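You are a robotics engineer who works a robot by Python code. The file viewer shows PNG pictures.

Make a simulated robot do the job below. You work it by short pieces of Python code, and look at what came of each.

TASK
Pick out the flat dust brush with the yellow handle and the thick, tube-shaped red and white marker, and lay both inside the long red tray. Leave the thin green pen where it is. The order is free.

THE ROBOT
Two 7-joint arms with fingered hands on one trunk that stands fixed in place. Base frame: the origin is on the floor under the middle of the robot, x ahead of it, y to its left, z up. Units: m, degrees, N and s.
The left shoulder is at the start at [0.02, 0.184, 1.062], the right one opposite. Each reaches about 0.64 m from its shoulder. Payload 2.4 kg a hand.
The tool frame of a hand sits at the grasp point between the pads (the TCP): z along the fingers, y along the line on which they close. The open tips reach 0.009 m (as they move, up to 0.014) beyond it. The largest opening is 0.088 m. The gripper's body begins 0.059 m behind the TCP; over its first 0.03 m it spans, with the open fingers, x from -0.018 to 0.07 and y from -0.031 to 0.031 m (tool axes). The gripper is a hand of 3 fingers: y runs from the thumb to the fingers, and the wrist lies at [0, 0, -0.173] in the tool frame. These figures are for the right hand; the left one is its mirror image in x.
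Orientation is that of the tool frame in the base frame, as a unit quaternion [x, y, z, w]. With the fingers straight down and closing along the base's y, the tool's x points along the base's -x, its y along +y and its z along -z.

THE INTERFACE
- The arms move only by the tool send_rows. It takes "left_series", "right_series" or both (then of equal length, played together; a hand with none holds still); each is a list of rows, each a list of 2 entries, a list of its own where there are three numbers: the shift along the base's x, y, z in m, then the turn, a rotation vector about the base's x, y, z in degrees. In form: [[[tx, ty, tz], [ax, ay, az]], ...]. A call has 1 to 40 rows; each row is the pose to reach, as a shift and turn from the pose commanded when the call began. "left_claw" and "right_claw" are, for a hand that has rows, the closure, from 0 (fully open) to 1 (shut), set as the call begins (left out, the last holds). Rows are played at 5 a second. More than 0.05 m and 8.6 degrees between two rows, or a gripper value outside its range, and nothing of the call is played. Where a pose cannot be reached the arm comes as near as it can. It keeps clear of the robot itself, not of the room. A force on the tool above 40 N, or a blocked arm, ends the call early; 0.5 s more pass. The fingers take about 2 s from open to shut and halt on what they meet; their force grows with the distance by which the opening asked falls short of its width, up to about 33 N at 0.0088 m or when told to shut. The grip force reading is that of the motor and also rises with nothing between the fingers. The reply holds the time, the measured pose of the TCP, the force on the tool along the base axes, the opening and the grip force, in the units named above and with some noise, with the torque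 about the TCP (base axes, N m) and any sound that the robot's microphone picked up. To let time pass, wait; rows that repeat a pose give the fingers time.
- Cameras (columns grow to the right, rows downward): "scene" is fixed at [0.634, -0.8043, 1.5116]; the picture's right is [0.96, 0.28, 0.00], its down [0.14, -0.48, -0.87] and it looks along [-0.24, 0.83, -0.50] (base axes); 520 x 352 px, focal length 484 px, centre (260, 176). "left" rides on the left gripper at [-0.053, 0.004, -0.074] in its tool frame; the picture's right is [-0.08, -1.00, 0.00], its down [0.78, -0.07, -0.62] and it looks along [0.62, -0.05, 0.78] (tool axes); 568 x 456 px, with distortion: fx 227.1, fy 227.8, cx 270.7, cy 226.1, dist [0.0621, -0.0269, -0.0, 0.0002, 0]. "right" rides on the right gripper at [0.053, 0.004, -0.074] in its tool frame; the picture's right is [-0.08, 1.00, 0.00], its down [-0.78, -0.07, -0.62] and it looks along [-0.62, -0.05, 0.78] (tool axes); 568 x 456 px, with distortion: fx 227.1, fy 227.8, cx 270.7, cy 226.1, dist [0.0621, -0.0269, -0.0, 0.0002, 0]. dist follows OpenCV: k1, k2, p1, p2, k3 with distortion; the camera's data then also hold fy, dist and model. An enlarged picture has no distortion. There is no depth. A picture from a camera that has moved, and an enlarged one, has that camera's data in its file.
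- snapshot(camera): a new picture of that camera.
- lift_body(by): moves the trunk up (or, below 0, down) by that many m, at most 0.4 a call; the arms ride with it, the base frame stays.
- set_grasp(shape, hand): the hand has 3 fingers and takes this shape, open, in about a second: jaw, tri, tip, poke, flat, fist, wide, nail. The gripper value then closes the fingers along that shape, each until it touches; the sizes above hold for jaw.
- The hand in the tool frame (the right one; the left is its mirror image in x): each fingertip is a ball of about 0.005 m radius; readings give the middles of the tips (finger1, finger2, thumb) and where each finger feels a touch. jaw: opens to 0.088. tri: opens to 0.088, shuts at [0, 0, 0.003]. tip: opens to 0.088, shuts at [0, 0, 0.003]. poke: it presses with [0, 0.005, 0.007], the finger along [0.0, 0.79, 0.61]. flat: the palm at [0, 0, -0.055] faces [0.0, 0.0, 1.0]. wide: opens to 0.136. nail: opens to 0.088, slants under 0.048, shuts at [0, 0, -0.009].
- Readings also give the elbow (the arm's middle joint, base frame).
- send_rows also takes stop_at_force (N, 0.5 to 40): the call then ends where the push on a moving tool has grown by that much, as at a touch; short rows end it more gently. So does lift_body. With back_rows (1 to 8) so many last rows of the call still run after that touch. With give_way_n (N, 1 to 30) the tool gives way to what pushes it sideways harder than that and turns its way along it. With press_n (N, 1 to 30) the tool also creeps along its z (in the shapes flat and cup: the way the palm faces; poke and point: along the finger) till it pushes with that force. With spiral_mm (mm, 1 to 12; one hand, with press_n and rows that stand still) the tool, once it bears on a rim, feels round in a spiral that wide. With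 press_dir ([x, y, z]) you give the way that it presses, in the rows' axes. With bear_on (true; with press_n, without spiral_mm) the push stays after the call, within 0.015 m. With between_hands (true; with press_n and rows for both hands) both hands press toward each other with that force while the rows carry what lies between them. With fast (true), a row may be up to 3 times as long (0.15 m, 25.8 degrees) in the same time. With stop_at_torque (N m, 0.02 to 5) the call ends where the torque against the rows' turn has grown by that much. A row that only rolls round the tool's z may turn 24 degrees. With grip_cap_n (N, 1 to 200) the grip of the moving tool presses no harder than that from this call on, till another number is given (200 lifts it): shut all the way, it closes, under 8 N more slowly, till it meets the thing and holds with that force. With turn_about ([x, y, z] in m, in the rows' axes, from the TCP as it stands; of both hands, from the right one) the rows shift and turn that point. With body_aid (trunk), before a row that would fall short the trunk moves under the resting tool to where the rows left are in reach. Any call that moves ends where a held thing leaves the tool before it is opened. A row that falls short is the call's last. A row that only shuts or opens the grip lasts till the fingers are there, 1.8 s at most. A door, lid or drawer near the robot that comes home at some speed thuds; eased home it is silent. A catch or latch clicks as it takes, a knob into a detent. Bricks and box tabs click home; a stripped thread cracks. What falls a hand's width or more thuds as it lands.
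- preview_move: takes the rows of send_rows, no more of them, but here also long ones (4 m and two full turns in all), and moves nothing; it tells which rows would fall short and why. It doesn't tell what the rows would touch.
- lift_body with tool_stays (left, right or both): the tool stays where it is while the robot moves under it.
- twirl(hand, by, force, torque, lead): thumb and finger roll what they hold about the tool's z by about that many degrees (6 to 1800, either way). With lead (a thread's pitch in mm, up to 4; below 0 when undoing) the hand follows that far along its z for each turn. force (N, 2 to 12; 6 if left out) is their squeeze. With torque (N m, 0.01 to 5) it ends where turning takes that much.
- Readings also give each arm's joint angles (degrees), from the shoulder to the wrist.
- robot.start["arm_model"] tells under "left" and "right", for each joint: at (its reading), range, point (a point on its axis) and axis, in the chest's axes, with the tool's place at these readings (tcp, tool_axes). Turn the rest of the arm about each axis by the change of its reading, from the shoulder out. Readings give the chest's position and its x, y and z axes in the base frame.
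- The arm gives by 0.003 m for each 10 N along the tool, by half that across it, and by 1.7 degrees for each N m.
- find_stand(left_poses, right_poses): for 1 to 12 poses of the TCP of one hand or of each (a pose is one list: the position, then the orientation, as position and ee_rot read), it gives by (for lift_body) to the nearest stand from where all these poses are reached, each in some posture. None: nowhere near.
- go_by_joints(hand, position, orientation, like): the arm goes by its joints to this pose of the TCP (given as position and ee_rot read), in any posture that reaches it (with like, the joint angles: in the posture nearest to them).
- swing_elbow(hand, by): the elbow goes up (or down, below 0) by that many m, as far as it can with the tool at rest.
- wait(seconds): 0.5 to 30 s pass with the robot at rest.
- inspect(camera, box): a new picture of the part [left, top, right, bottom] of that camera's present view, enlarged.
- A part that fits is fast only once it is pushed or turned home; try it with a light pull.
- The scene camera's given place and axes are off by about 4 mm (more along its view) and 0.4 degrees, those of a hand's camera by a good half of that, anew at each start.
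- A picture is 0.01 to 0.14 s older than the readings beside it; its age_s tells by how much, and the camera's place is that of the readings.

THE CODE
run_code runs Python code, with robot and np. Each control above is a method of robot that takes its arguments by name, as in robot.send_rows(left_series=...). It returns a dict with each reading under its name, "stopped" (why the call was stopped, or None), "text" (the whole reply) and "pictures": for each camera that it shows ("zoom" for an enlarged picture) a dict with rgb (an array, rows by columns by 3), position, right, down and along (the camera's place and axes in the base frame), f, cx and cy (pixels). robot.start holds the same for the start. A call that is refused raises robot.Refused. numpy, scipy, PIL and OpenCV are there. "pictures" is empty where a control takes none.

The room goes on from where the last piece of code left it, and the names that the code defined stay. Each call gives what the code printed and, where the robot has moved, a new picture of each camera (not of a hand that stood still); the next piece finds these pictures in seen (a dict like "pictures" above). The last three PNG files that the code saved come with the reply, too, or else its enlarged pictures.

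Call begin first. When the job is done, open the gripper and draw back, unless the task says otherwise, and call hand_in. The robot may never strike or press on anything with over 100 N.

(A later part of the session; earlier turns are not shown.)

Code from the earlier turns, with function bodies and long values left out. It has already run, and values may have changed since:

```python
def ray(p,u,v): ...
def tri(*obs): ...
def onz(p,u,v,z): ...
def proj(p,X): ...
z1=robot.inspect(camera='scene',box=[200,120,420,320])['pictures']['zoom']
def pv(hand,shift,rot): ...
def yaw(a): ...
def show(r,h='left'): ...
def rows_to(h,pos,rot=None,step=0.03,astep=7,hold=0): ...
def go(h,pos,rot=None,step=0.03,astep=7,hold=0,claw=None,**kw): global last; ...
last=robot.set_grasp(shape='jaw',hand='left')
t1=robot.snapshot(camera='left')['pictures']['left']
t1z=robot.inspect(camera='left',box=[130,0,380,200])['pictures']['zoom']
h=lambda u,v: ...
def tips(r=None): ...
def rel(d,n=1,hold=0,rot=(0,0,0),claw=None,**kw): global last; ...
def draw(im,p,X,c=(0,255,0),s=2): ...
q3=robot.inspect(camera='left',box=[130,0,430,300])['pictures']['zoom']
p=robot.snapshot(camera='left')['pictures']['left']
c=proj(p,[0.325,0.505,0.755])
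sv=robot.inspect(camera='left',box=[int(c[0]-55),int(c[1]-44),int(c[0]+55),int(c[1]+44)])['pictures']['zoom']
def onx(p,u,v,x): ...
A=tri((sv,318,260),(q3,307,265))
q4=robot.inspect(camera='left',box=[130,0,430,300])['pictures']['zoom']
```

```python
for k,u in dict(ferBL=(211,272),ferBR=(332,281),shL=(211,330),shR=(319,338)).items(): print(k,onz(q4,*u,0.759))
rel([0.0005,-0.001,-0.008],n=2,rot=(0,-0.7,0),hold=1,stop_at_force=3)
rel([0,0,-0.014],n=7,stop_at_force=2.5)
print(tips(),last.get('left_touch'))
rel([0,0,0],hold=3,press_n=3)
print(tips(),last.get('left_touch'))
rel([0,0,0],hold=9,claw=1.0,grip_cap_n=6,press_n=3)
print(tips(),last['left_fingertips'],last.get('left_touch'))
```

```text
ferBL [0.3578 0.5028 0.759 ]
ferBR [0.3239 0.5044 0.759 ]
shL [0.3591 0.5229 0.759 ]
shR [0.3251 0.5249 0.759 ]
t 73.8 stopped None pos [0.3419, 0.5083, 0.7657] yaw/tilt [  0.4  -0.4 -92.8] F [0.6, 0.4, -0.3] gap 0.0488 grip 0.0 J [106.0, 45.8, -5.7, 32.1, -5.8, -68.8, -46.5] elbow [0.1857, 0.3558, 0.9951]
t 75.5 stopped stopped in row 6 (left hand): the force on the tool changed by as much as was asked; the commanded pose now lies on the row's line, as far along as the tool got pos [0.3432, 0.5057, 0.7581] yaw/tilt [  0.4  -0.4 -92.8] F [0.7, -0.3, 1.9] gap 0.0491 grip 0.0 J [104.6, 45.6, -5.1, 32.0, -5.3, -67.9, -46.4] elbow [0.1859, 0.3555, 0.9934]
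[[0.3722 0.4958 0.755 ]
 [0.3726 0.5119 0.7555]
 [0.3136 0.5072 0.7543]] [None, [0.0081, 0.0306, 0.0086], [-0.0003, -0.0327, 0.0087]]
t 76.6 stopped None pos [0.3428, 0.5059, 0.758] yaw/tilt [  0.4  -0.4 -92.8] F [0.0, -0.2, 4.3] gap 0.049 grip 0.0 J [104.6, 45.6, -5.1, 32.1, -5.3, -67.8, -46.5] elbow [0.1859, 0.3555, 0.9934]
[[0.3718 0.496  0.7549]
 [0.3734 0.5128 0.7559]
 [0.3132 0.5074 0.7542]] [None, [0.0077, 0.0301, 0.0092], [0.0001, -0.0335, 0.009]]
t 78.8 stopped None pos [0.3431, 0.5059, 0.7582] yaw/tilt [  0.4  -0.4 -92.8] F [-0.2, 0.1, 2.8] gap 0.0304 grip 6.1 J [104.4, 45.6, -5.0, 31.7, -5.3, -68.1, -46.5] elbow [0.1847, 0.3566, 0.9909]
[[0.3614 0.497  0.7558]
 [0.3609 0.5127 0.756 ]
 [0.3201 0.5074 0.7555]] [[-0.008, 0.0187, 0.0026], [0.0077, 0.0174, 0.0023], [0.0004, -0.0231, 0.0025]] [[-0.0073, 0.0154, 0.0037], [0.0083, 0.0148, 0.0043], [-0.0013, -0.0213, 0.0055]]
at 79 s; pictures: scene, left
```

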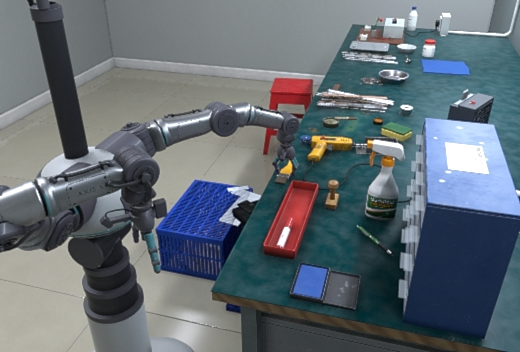

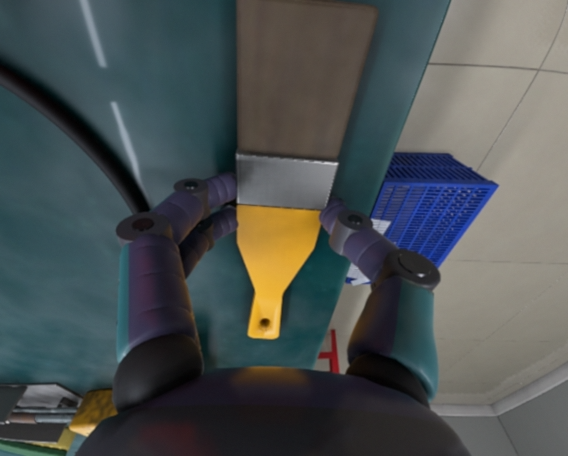

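```python
g0=np.array(last['left_position'])
rel([0,0,0.011],n=5,hold=1)
print(last['left_fingertips'],last.get('left_touch'))
pa=robot.snapshot(camera='left')['pictures']['left']
last=robot.wait(seconds=2);show(last)
print(last['left_fingertips'],last.get('left_touch'))
r=robot.inspect(camera='scene',box=[265,135,315,190])
```

```text
t 80.2 stopped None pos [0.3415, 0.5063, 0.7689] yaw/tilt [  0.4  -0.5 -92.8] F [-0.9, -1.0, -1.3] gap 0.0305 grip 4.1 J [107.0, 45.6, -6.1, 33.0, -6.1, -68.7, -46.3] elbow [0.1862, 0.3582, 0.9998]
[[-0.008, 0.0187, 0.0026], [0.008, 0.019, 0.003], [0.0004, -0.0231, 0.0025]] [[-0.0078, 0.0148, 0.0029], [0.0078, 0.0152, 0.0034], [-0.0007, -0.0202, 0.0029]]
t 82.2 stopped None pos [0.3415, 0.5064, 0.7689] yaw/tilt [  0.4  -0.4 -92.8] F [0.6, 0.4, -0.4] gap 0.0305 grip 3.5 J [107.0, 45.6, -6.1, 32.9, -6.1, -68.7, -46.3] elbow [0.1862, 0.3582, 0.9998]
[[-0.008, 0.0187, 0.0026], [0.008, 0.019, 0.003], [0.0004, -0.0231, 0.0025]] [[-0.0077, 0.0157, 0.0033], [0.0079, 0.0158, 0.0032], [-0.0014, -0.0203, 0.0025]]
at 82 s; pictures: scene, left, 118_zoom.png
```

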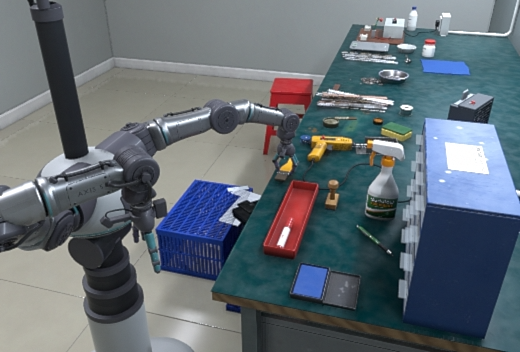

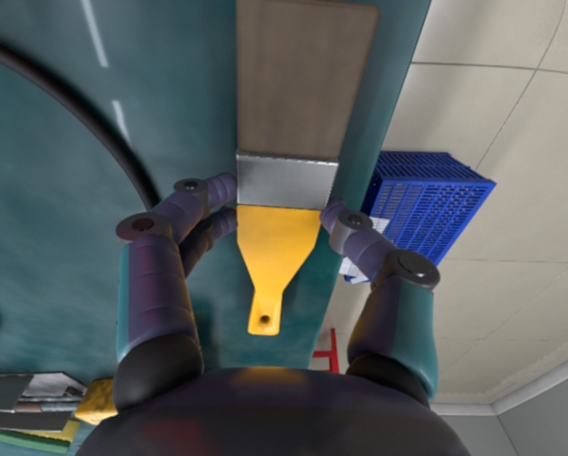

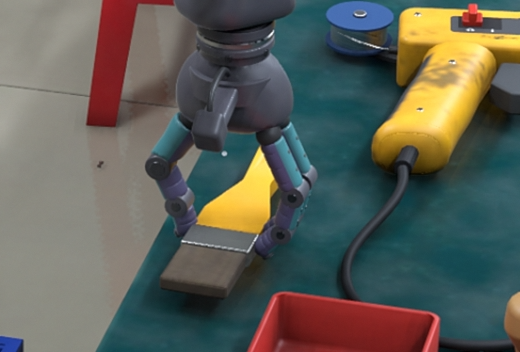

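```python
def yend(p):
    im=p['rgb'].astype(int)[290:355,240:290]
    m=((im[...,0]>170)&(im[...,1]>120)&(im[...,2]<120))
    return m.sum(),290+np.where(m.any(1))[0].max()
print(yend(pa),yend(seen['left']))
last=robot.wait(seconds=2);show(last)
pb=robot.snapshot(camera='left')['pictures']['left'];print(yend(pb))
print(last['text'])
zt=last['left_position'][2]+0.001
for k,u in dict(brR=(380,7),ferTL=(236,152),ferTR=(339,161),ferBL=(237,205),ferBR=(322,209),end=(263,335)).items(): print(k,onz(pb,*u,zt)-last['left_position'])
```

```text
(np.int64(1192), np.int64(334)) (np.int64(1190), np.int64(334))
t 84.2 stopped None pos [0.3415, 0.5064, 0.7688] yaw/tilt [  0.4  -0.4 -92.8] F [-0.2, 0.0, 0.5] gap 0.0305 grip 4.2 J [107.0, 45.6, -6.1, 32.9, -6.1, -68.7, -46.3] elbow [0.1862, 0.3582, 0.9998]
(np.int64(1189), np.int64(334))
time: 84.2
left_position: [0.3415, 0.5064, 0.7688]
left_ee_rot: [0.724, 0.689, 0.003, 0.003]
left_contact_force: [-0.2, 0.0, 0.5]
left_mean force: [0.0, 0.14, -0.43]
left_ft_torque: [0.05, 0.0, 0.0]
left_finger_gap: 0.0305
left_grasp_force: 4.2
left_shape: jaw
left_fingertips: [[-0.008, 0.0187, 0.0026], [0.008, 0.019, 0.003], [0.0004, -0.0231, 0.0025]]
left_touch: [[-0.0081, 0.0156, 0.0027], [0.0085, 0.0146, 0.0029], [-0.0013, -0.0196, 0.0027]]
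left_joint angles: [107.0, 45.6, -6.1, 32.9, -6.1, -68.7, -46.3]
left_elbow: [0.1862, 0.3582, 0.9998]
right_position: [0.2505, -0.2012, 0.9653]
right_ee_rot: [-0.381, 0.925, 0.001, 0.0]
right_contact_force: [0.8, -0.3, 0.4]
right_mean force: [0.03, -0.18, 0.05]
right_ft_torque: [0.03, 0.02, -0.02]
right_finger_gap: 0.088
right_grasp_force: 0.0
right_shape: jaw
right_fingertips: [[0.0075, 0.0485, 0.0041], [-0.0084, 0.0486, 0.0042], [-0.0003, -0.0499, 0.0028]]
right_joint angles: [157.2, 52.5, 50.8, 117.0, -49.7, -91.8, -83.4]
right_elbow: [0.1002, -0.3657, 1.1166]
trunk travel left (down, up): [-0.187, 0.643]
chest position: [0.0002, 0.0013, 0.9731]
chest axes: [[1.0, 0.0, -0.0002], [0.0, 1.0, -0.0001], [0.0002, 0.0001, 1.0]]
brR [-0.0226 -0.0575  0.001 ]
ferTL [ 0.0128 -0.0229  0.001 ]
ferTR [-0.0215 -0.021   0.001 ]
ferBL [ 0.0137 -0.0023  0.001 ]
ferBR [-0.0193 -0.0017  0.001 ]
end [0.0024 0.0984 0.001 ]
at 84 s; pictures: scene
```

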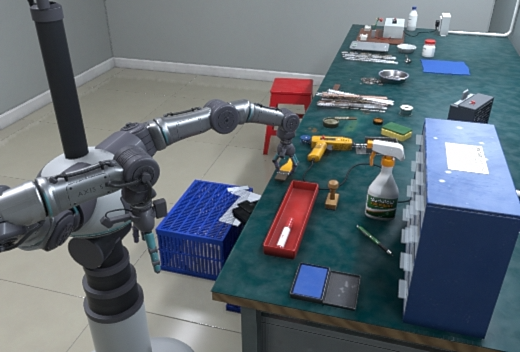

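```python
print('stamp',tri((t1,*h(232,312)),(z1,301,113)),onz(t1z,103,362,0.75))
rel([0,-0.004,0.034],n=7)
if not last['stopped']:
    go('left',[0.419,0.323,0.803],yaw(-90),step=0.01,hold=2)
print(last['left_fingertips'],last.get('left_touch'))
p1=robot.snapshot(camera='left')['pictures']['left'];print(yend(p1))
s1=robot.inspect(camera='scene',box=[255,160,335,240])['pictures']['zoom']
```

```text
stamp (array([0.5054, 0.3765, 0.8174]), [0.0019, 0.0019]) [0.4937 0.4089 0.75  ]
t 85.9 stopped None pos [0.3432, 0.5026, 0.8024] yaw/tilt [  0.4  -0.5 -92.8] F [-0.3, -0.4, 0.5] gap 0.0305 grip 4.2 J [115.2, 44.5, -9.5, 36.3, -8.3, -71.3, -44.9] elbow [0.1861, 0.3548, 1.0204]
t 90.4 stopped None pos [0.4197, 0.3221, 0.8035] yaw/tilt [  0.3  -0.1 -90.3] F [-0.9, -0.5, -0.2] gap 0.0305 grip 3.7 J [122.1, 18.1, -7.0, 62.3, -4.0, -57.8, -17.2] elbow [0.225, 0.2626, 1.0728]
[[-0.008, 0.0187, 0.0026], [0.008, 0.019, 0.003], [0.0004, -0.0231, 0.0025]] [[-0.0084, 0.015, 0.0029], [0.0073, 0.0149, 0.0023], [-0.0008, -0.0199, 0.0028]]
(np.int64(1145), np.int64(333))
at 90 s; pictures: scene, left, 126_zoom.png
```

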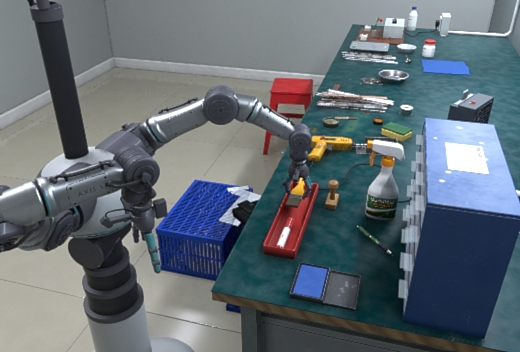

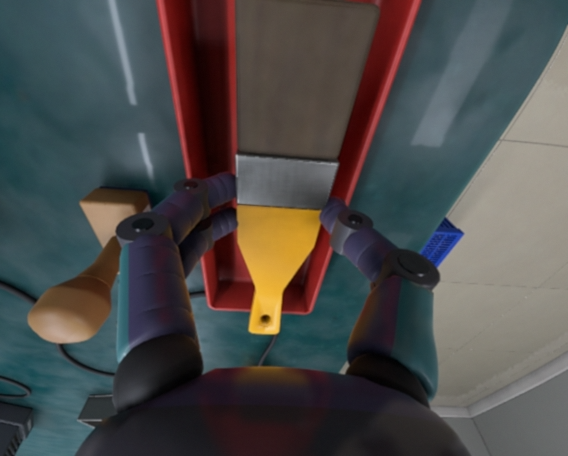

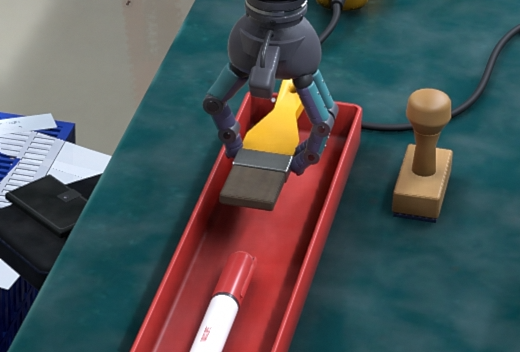

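```python
print('rim',onz(p1,178,130,0.779),onz(p1,378,120,0.779),onz(p1,210,308,0.779),onz(p1,308,313,0.779))
rel([-0.0005,0,-0.013],n=5,hold=1,stop_at_force=2)
p2=robot.snapshot(camera='left')['pictures']['left'];print(yend(p2))
e1=robot.inspect(camera='left',box=[200,270,330,370])['pictures']['zoom']
e2=robot.inspect(camera='left',box=[100,0,450,250])['pictures']['zoom']
s1=robot.inspect(camera='scene',box=[262,170,327,235])['pictures']['zoom']
```

```text
rim [0.459  0.3029 0.779 ] [0.3789 0.2926 0.779 ] [0.4569 0.4332 0.779 ] [0.3809 0.4335 0.779 ]
t 92.0 stopped None pos [0.4175, 0.3222, 0.7906] yaw/tilt [  0.5  -0.1 -90.2] F [-0.1, 0.8, -0.1] gap 0.0304 grip 4.3 J [120.7, 18.2, -6.8, 63.3, -3.9, -55.4, -17.2] elbow [0.227, 0.2613, 1.064]
(np.int64(1157), np.int64(333))
at 92 s; pictures: scene, left, 130_zoom.png, 131_zoom.png, 132_zoom.png
```

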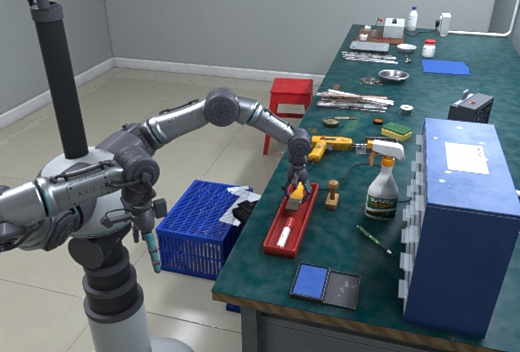

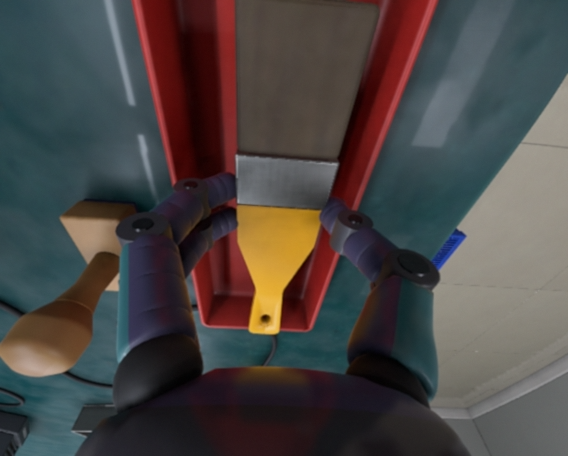

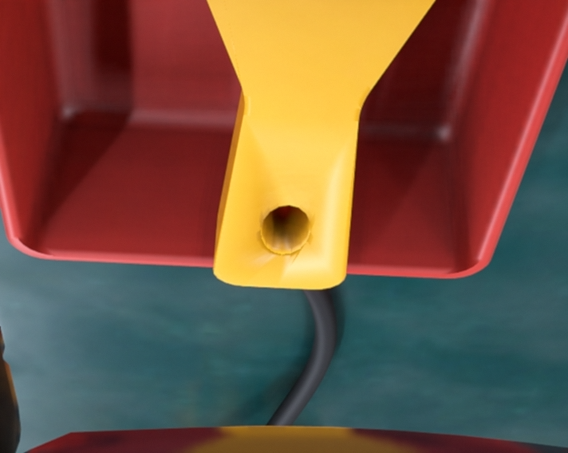

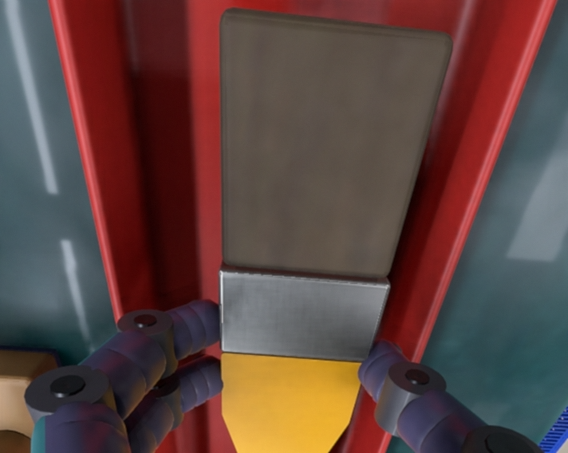

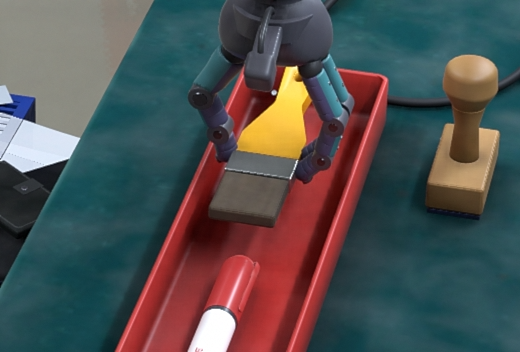

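```python
rel([0.002,0.001,-0.014],n=7,hold=1,stop_at_force=2)
print(last['left_fingertips'],last.get('left_touch'))
if not last['stopped']:
    rel([0,0,-0.019],n=16,stop_at_force=1.8)
print(last['left_fingertips'],last.get('left_touch'),last['left_ft_torque'])
e1=robot.inspect(camera='left',box=[80,100,480,400])['pictures']['zoom']
s1=robot.inspect(camera='scene',box=[262,170,327,235])['pictures']['zoom']
```

```text
t 93.8 stopped None pos [0.4201, 0.3232, 0.7787] yaw/tilt [  0.5  -0.1 -90.3] F [0.2, -1.0, -0.3] gap 0.0304 grip 3.8 J [117.7, 18.6, -6.1, 60.9, -3.7, -54.9, -17.5] elbow [0.2313, 0.2617, 1.0531]
[[-0.008, 0.0187, 0.0026], [0.008, 0.019, 0.003], [0.0004, -0.0231, 0.0025]] [[-0.008, 0.0144, 0.0029], [0.0082, 0.0147, 0.0026], [-0.0014, -0.0197, 0.002]]
t 97.0 stopped stopped in row 13 (left hand): the force on the tool changed by as much as was asked; the commanded pose now lies on the row's line, as far along as the tool got pos [0.42, 0.3232, 0.7641] yaw/tilt [  0.4  -0.1 -90.3] F [0.3, 0.5, 0.9] gap 0.0302 grip 4.1 J [115.6, 18.8, -5.7, 60.5, -3.5, -53.3, -17.6] elbow [0.2347, 0.2639, 1.0477]
[[-0.008, 0.0187, 0.0026], [0.008, 0.019, 0.003], [0.0004, -0.0231, 0.0025]] [[-0.0081, 0.0168, 0.0024], [0.0075, 0.0146, 0.0031], [-0.0005, -0.019, 0.003]] [0.04, 0.02, -0.01]
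at 97 s; pictures: scene, left, 136_zoom.png, 137_zoom.png
```

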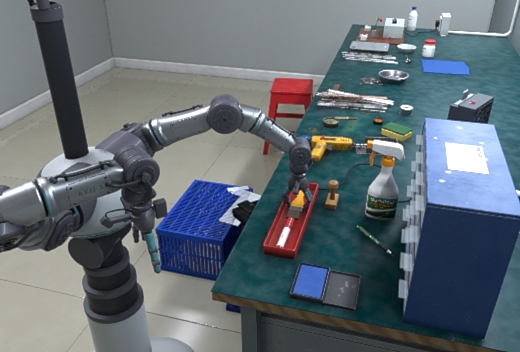

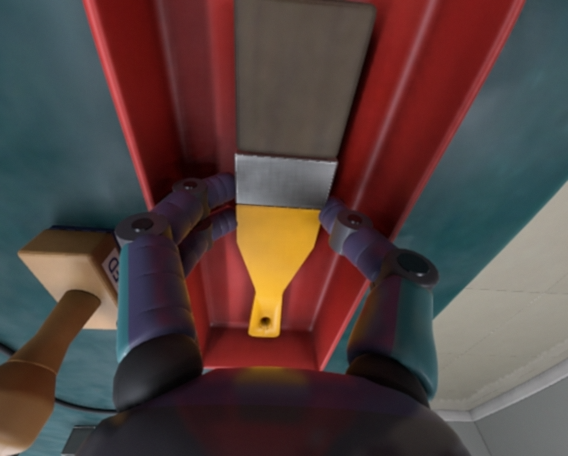

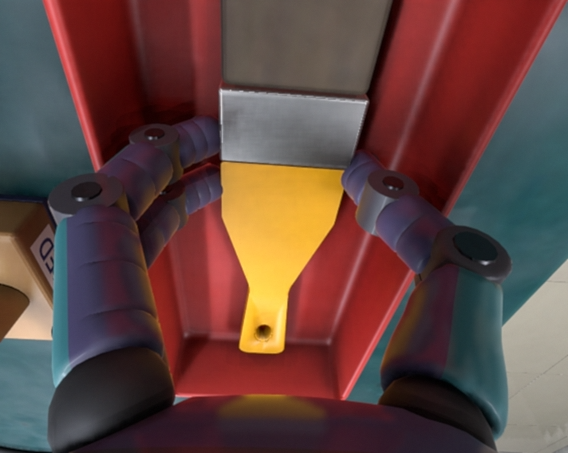

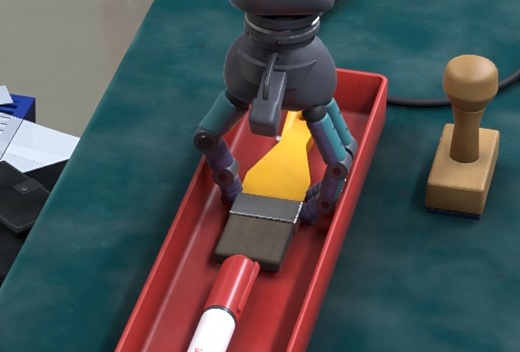

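```python
rel([0,0,0],hold=5,claw=0.565)
print(last['left_fingertips'],last.get('left_touch'))
e1=robot.inspect(camera='left',box=[80,100,480,400])['pictures']['zoom']
rel([0,0,0.012],n=6,stop_at_force=3)
print(last['left_fingertips'],last.get('left_touch'))
s1=robot.inspect(camera='scene',box=[262,170,327,235])['pictures']['zoom']
```

```text
t 103.2 stopped None pos [0.4184, 0.323, 0.7649] yaw/tilt [  0.    0.1 -90.2] F [-0.7, 0.3, 3.8] gap 0.0344 grip 0.1 J [115.7, 18.8, -5.8, 60.4, -3.5, -54.0, -17.6] elbow [0.2357, 0.2626, 1.046]
[[-0.0072, 0.0222, 0.0042], [0.008, 0.0218, 0.0034], [0.0006, -0.0244, 0.0025]] [[-0.0089, 0.0381, -0.015], [0.0086, 0.0382, -0.0155], [0.0003, -0.036, -0.0141]]
t 105.0 stopped stopped in row 6 (left hand): the force on the tool changed by as much as was asked; the commanded pose now lies on the row's line, as far along as the tool got pos [0.4188, 0.3246, 0.7733] yaw/tilt [  0.4  -0.1 -90.3] F [-0.1, 0.0, -0.5] gap 0.0315 grip 6.1 J [117.4, 18.7, -6.1, 61.5, -3.7, -54.1, -17.5] elbow [0.2325, 0.2644, 1.0532]
[[-0.0084, 0.0221, 0.003], [0.0078, 0.0215, 0.0033], [0.0003, -0.0175, 0.0007]] None
at 105 s; pictures: scene, left, 140_zoom.png, 142_zoom.png
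```

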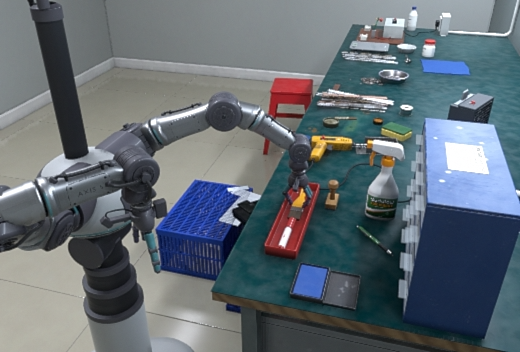

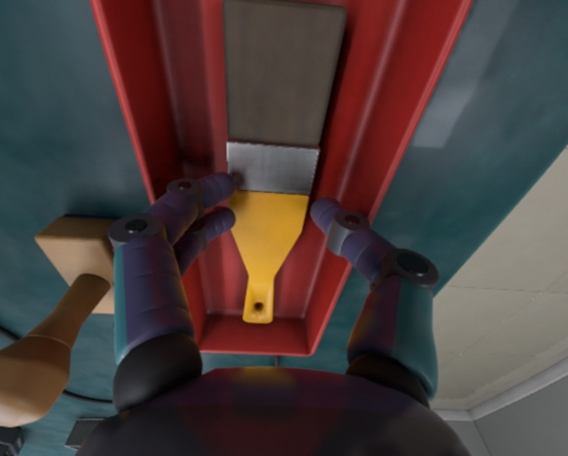

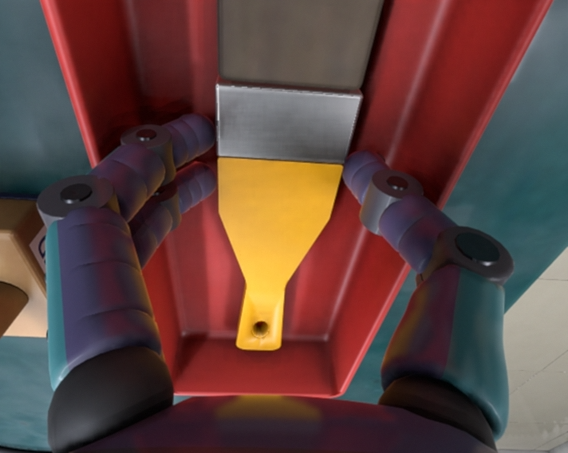

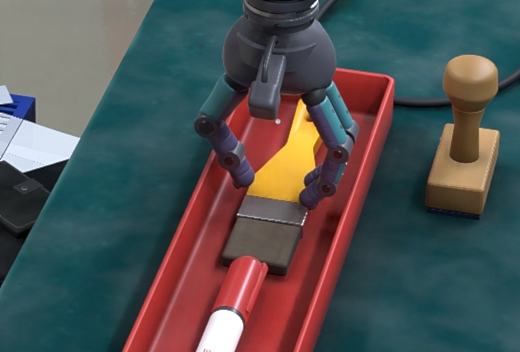

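```python
rel([0,0,0.03],n=6)
print(last['left_fingertips'],last.get('left_touch'))
rel([0,-0.03,0.09],n=5)
go('left',[0.418,0.20,0.93],yaw(-90),claw=0.0,hold=4)
f1=robot.inspect(camera='left',box=[150,0,400,320])['pictures']['zoom']
go('left',[0.26,0.28,0.98],yaw(-90),hold=2)
f2=robot.inspect(camera='scene',box=[200,120,420,320])['pictures']['zoom']
f3=robot.inspect(camera='scene',box=[240,172,350,262])['pictures']['zoom']
```

```text
t 106.9 stopped None pos [0.4205, 0.3246, 0.8039] yaw/tilt [  0.3  -0.3 -90.2] F [-0.1, 1.0, -0.6] gap 0.0379 grip 0.1 J [121.5, 18.4, -6.9, 61.3, -4.1, -58.2, -17.4] elbow [0.2268, 0.2629, 1.068]
[[-0.0088, 0.0243, 0.0039], [0.0079, 0.0232, 0.003], [-0.0002, -0.0255, 0.0033]] None
t 108.4 stopped None pos [0.4197, 0.2963, 0.8934] yaw/tilt [  0.3  -0.3 -90.2] F [0.6, -0.8, -0.5] gap 0.0379 grip 0.1 J [133.1, 13.3, -7.5, 60.6, -3.7, -70.8, -13.9] elbow [0.2075, 0.2436, 1.1103]
t 110.0 stopped None pos [0.418, 0.1974, 0.9302] yaw/tilt [  0.    0.  -90.2] F [0.1, -0.3, 0.6] gap 0.0882 grip 0.1 J [138.5, 0.8, -2.3, 63.5, 0.9, -75.1, -2.7] elbow [0.1999, 0.1881, 1.1334]
t 111.9 stopped None pos [0.2614, 0.2814, 0.9776] yaw/tilt [  0.   -0.1 -89.7] F [1.0, 0.1, 0.0] gap 0.0882 grip 0.1 J [170.0, -9.4, -32.5, 107.1, 14.2, -69.9, -35.9] elbow [0.0843, 0.1598, 1.2044]
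at 112 s; pictures: scene, left, 147_zoom.png, 149_zoom.png, 150_zoom.png
```

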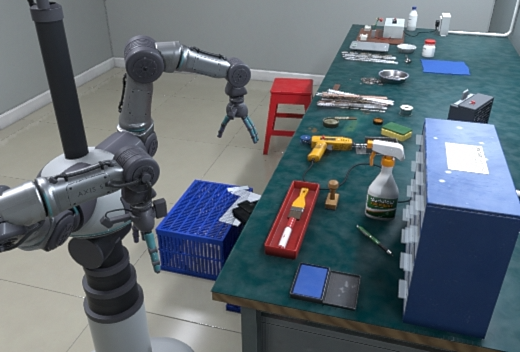

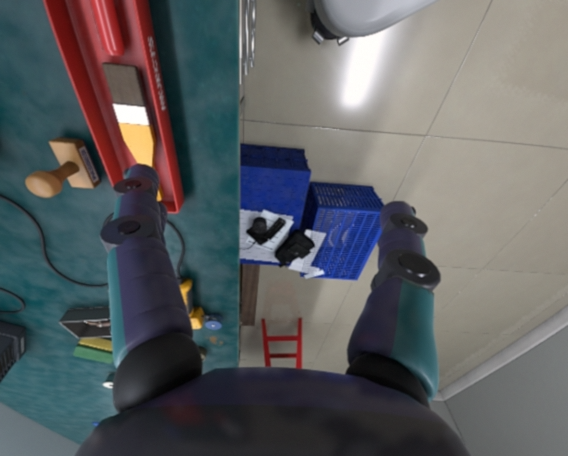

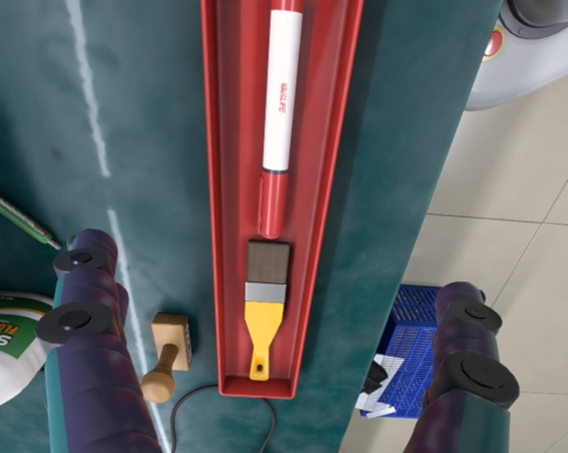

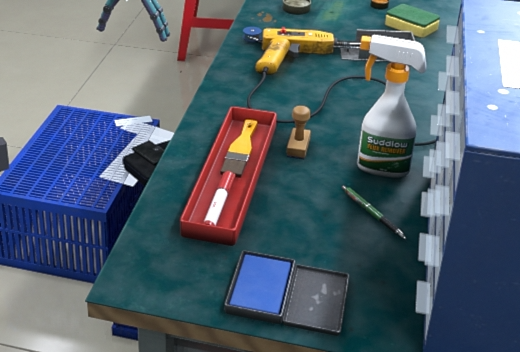

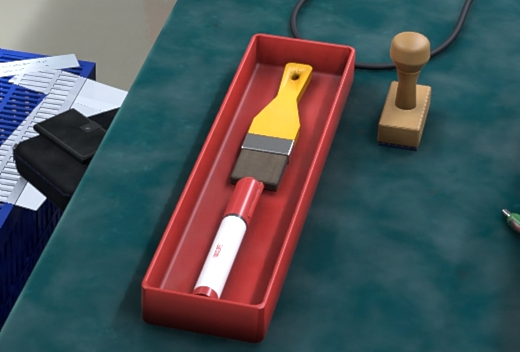

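Request:
hand_in()

```text
Handed in.
```

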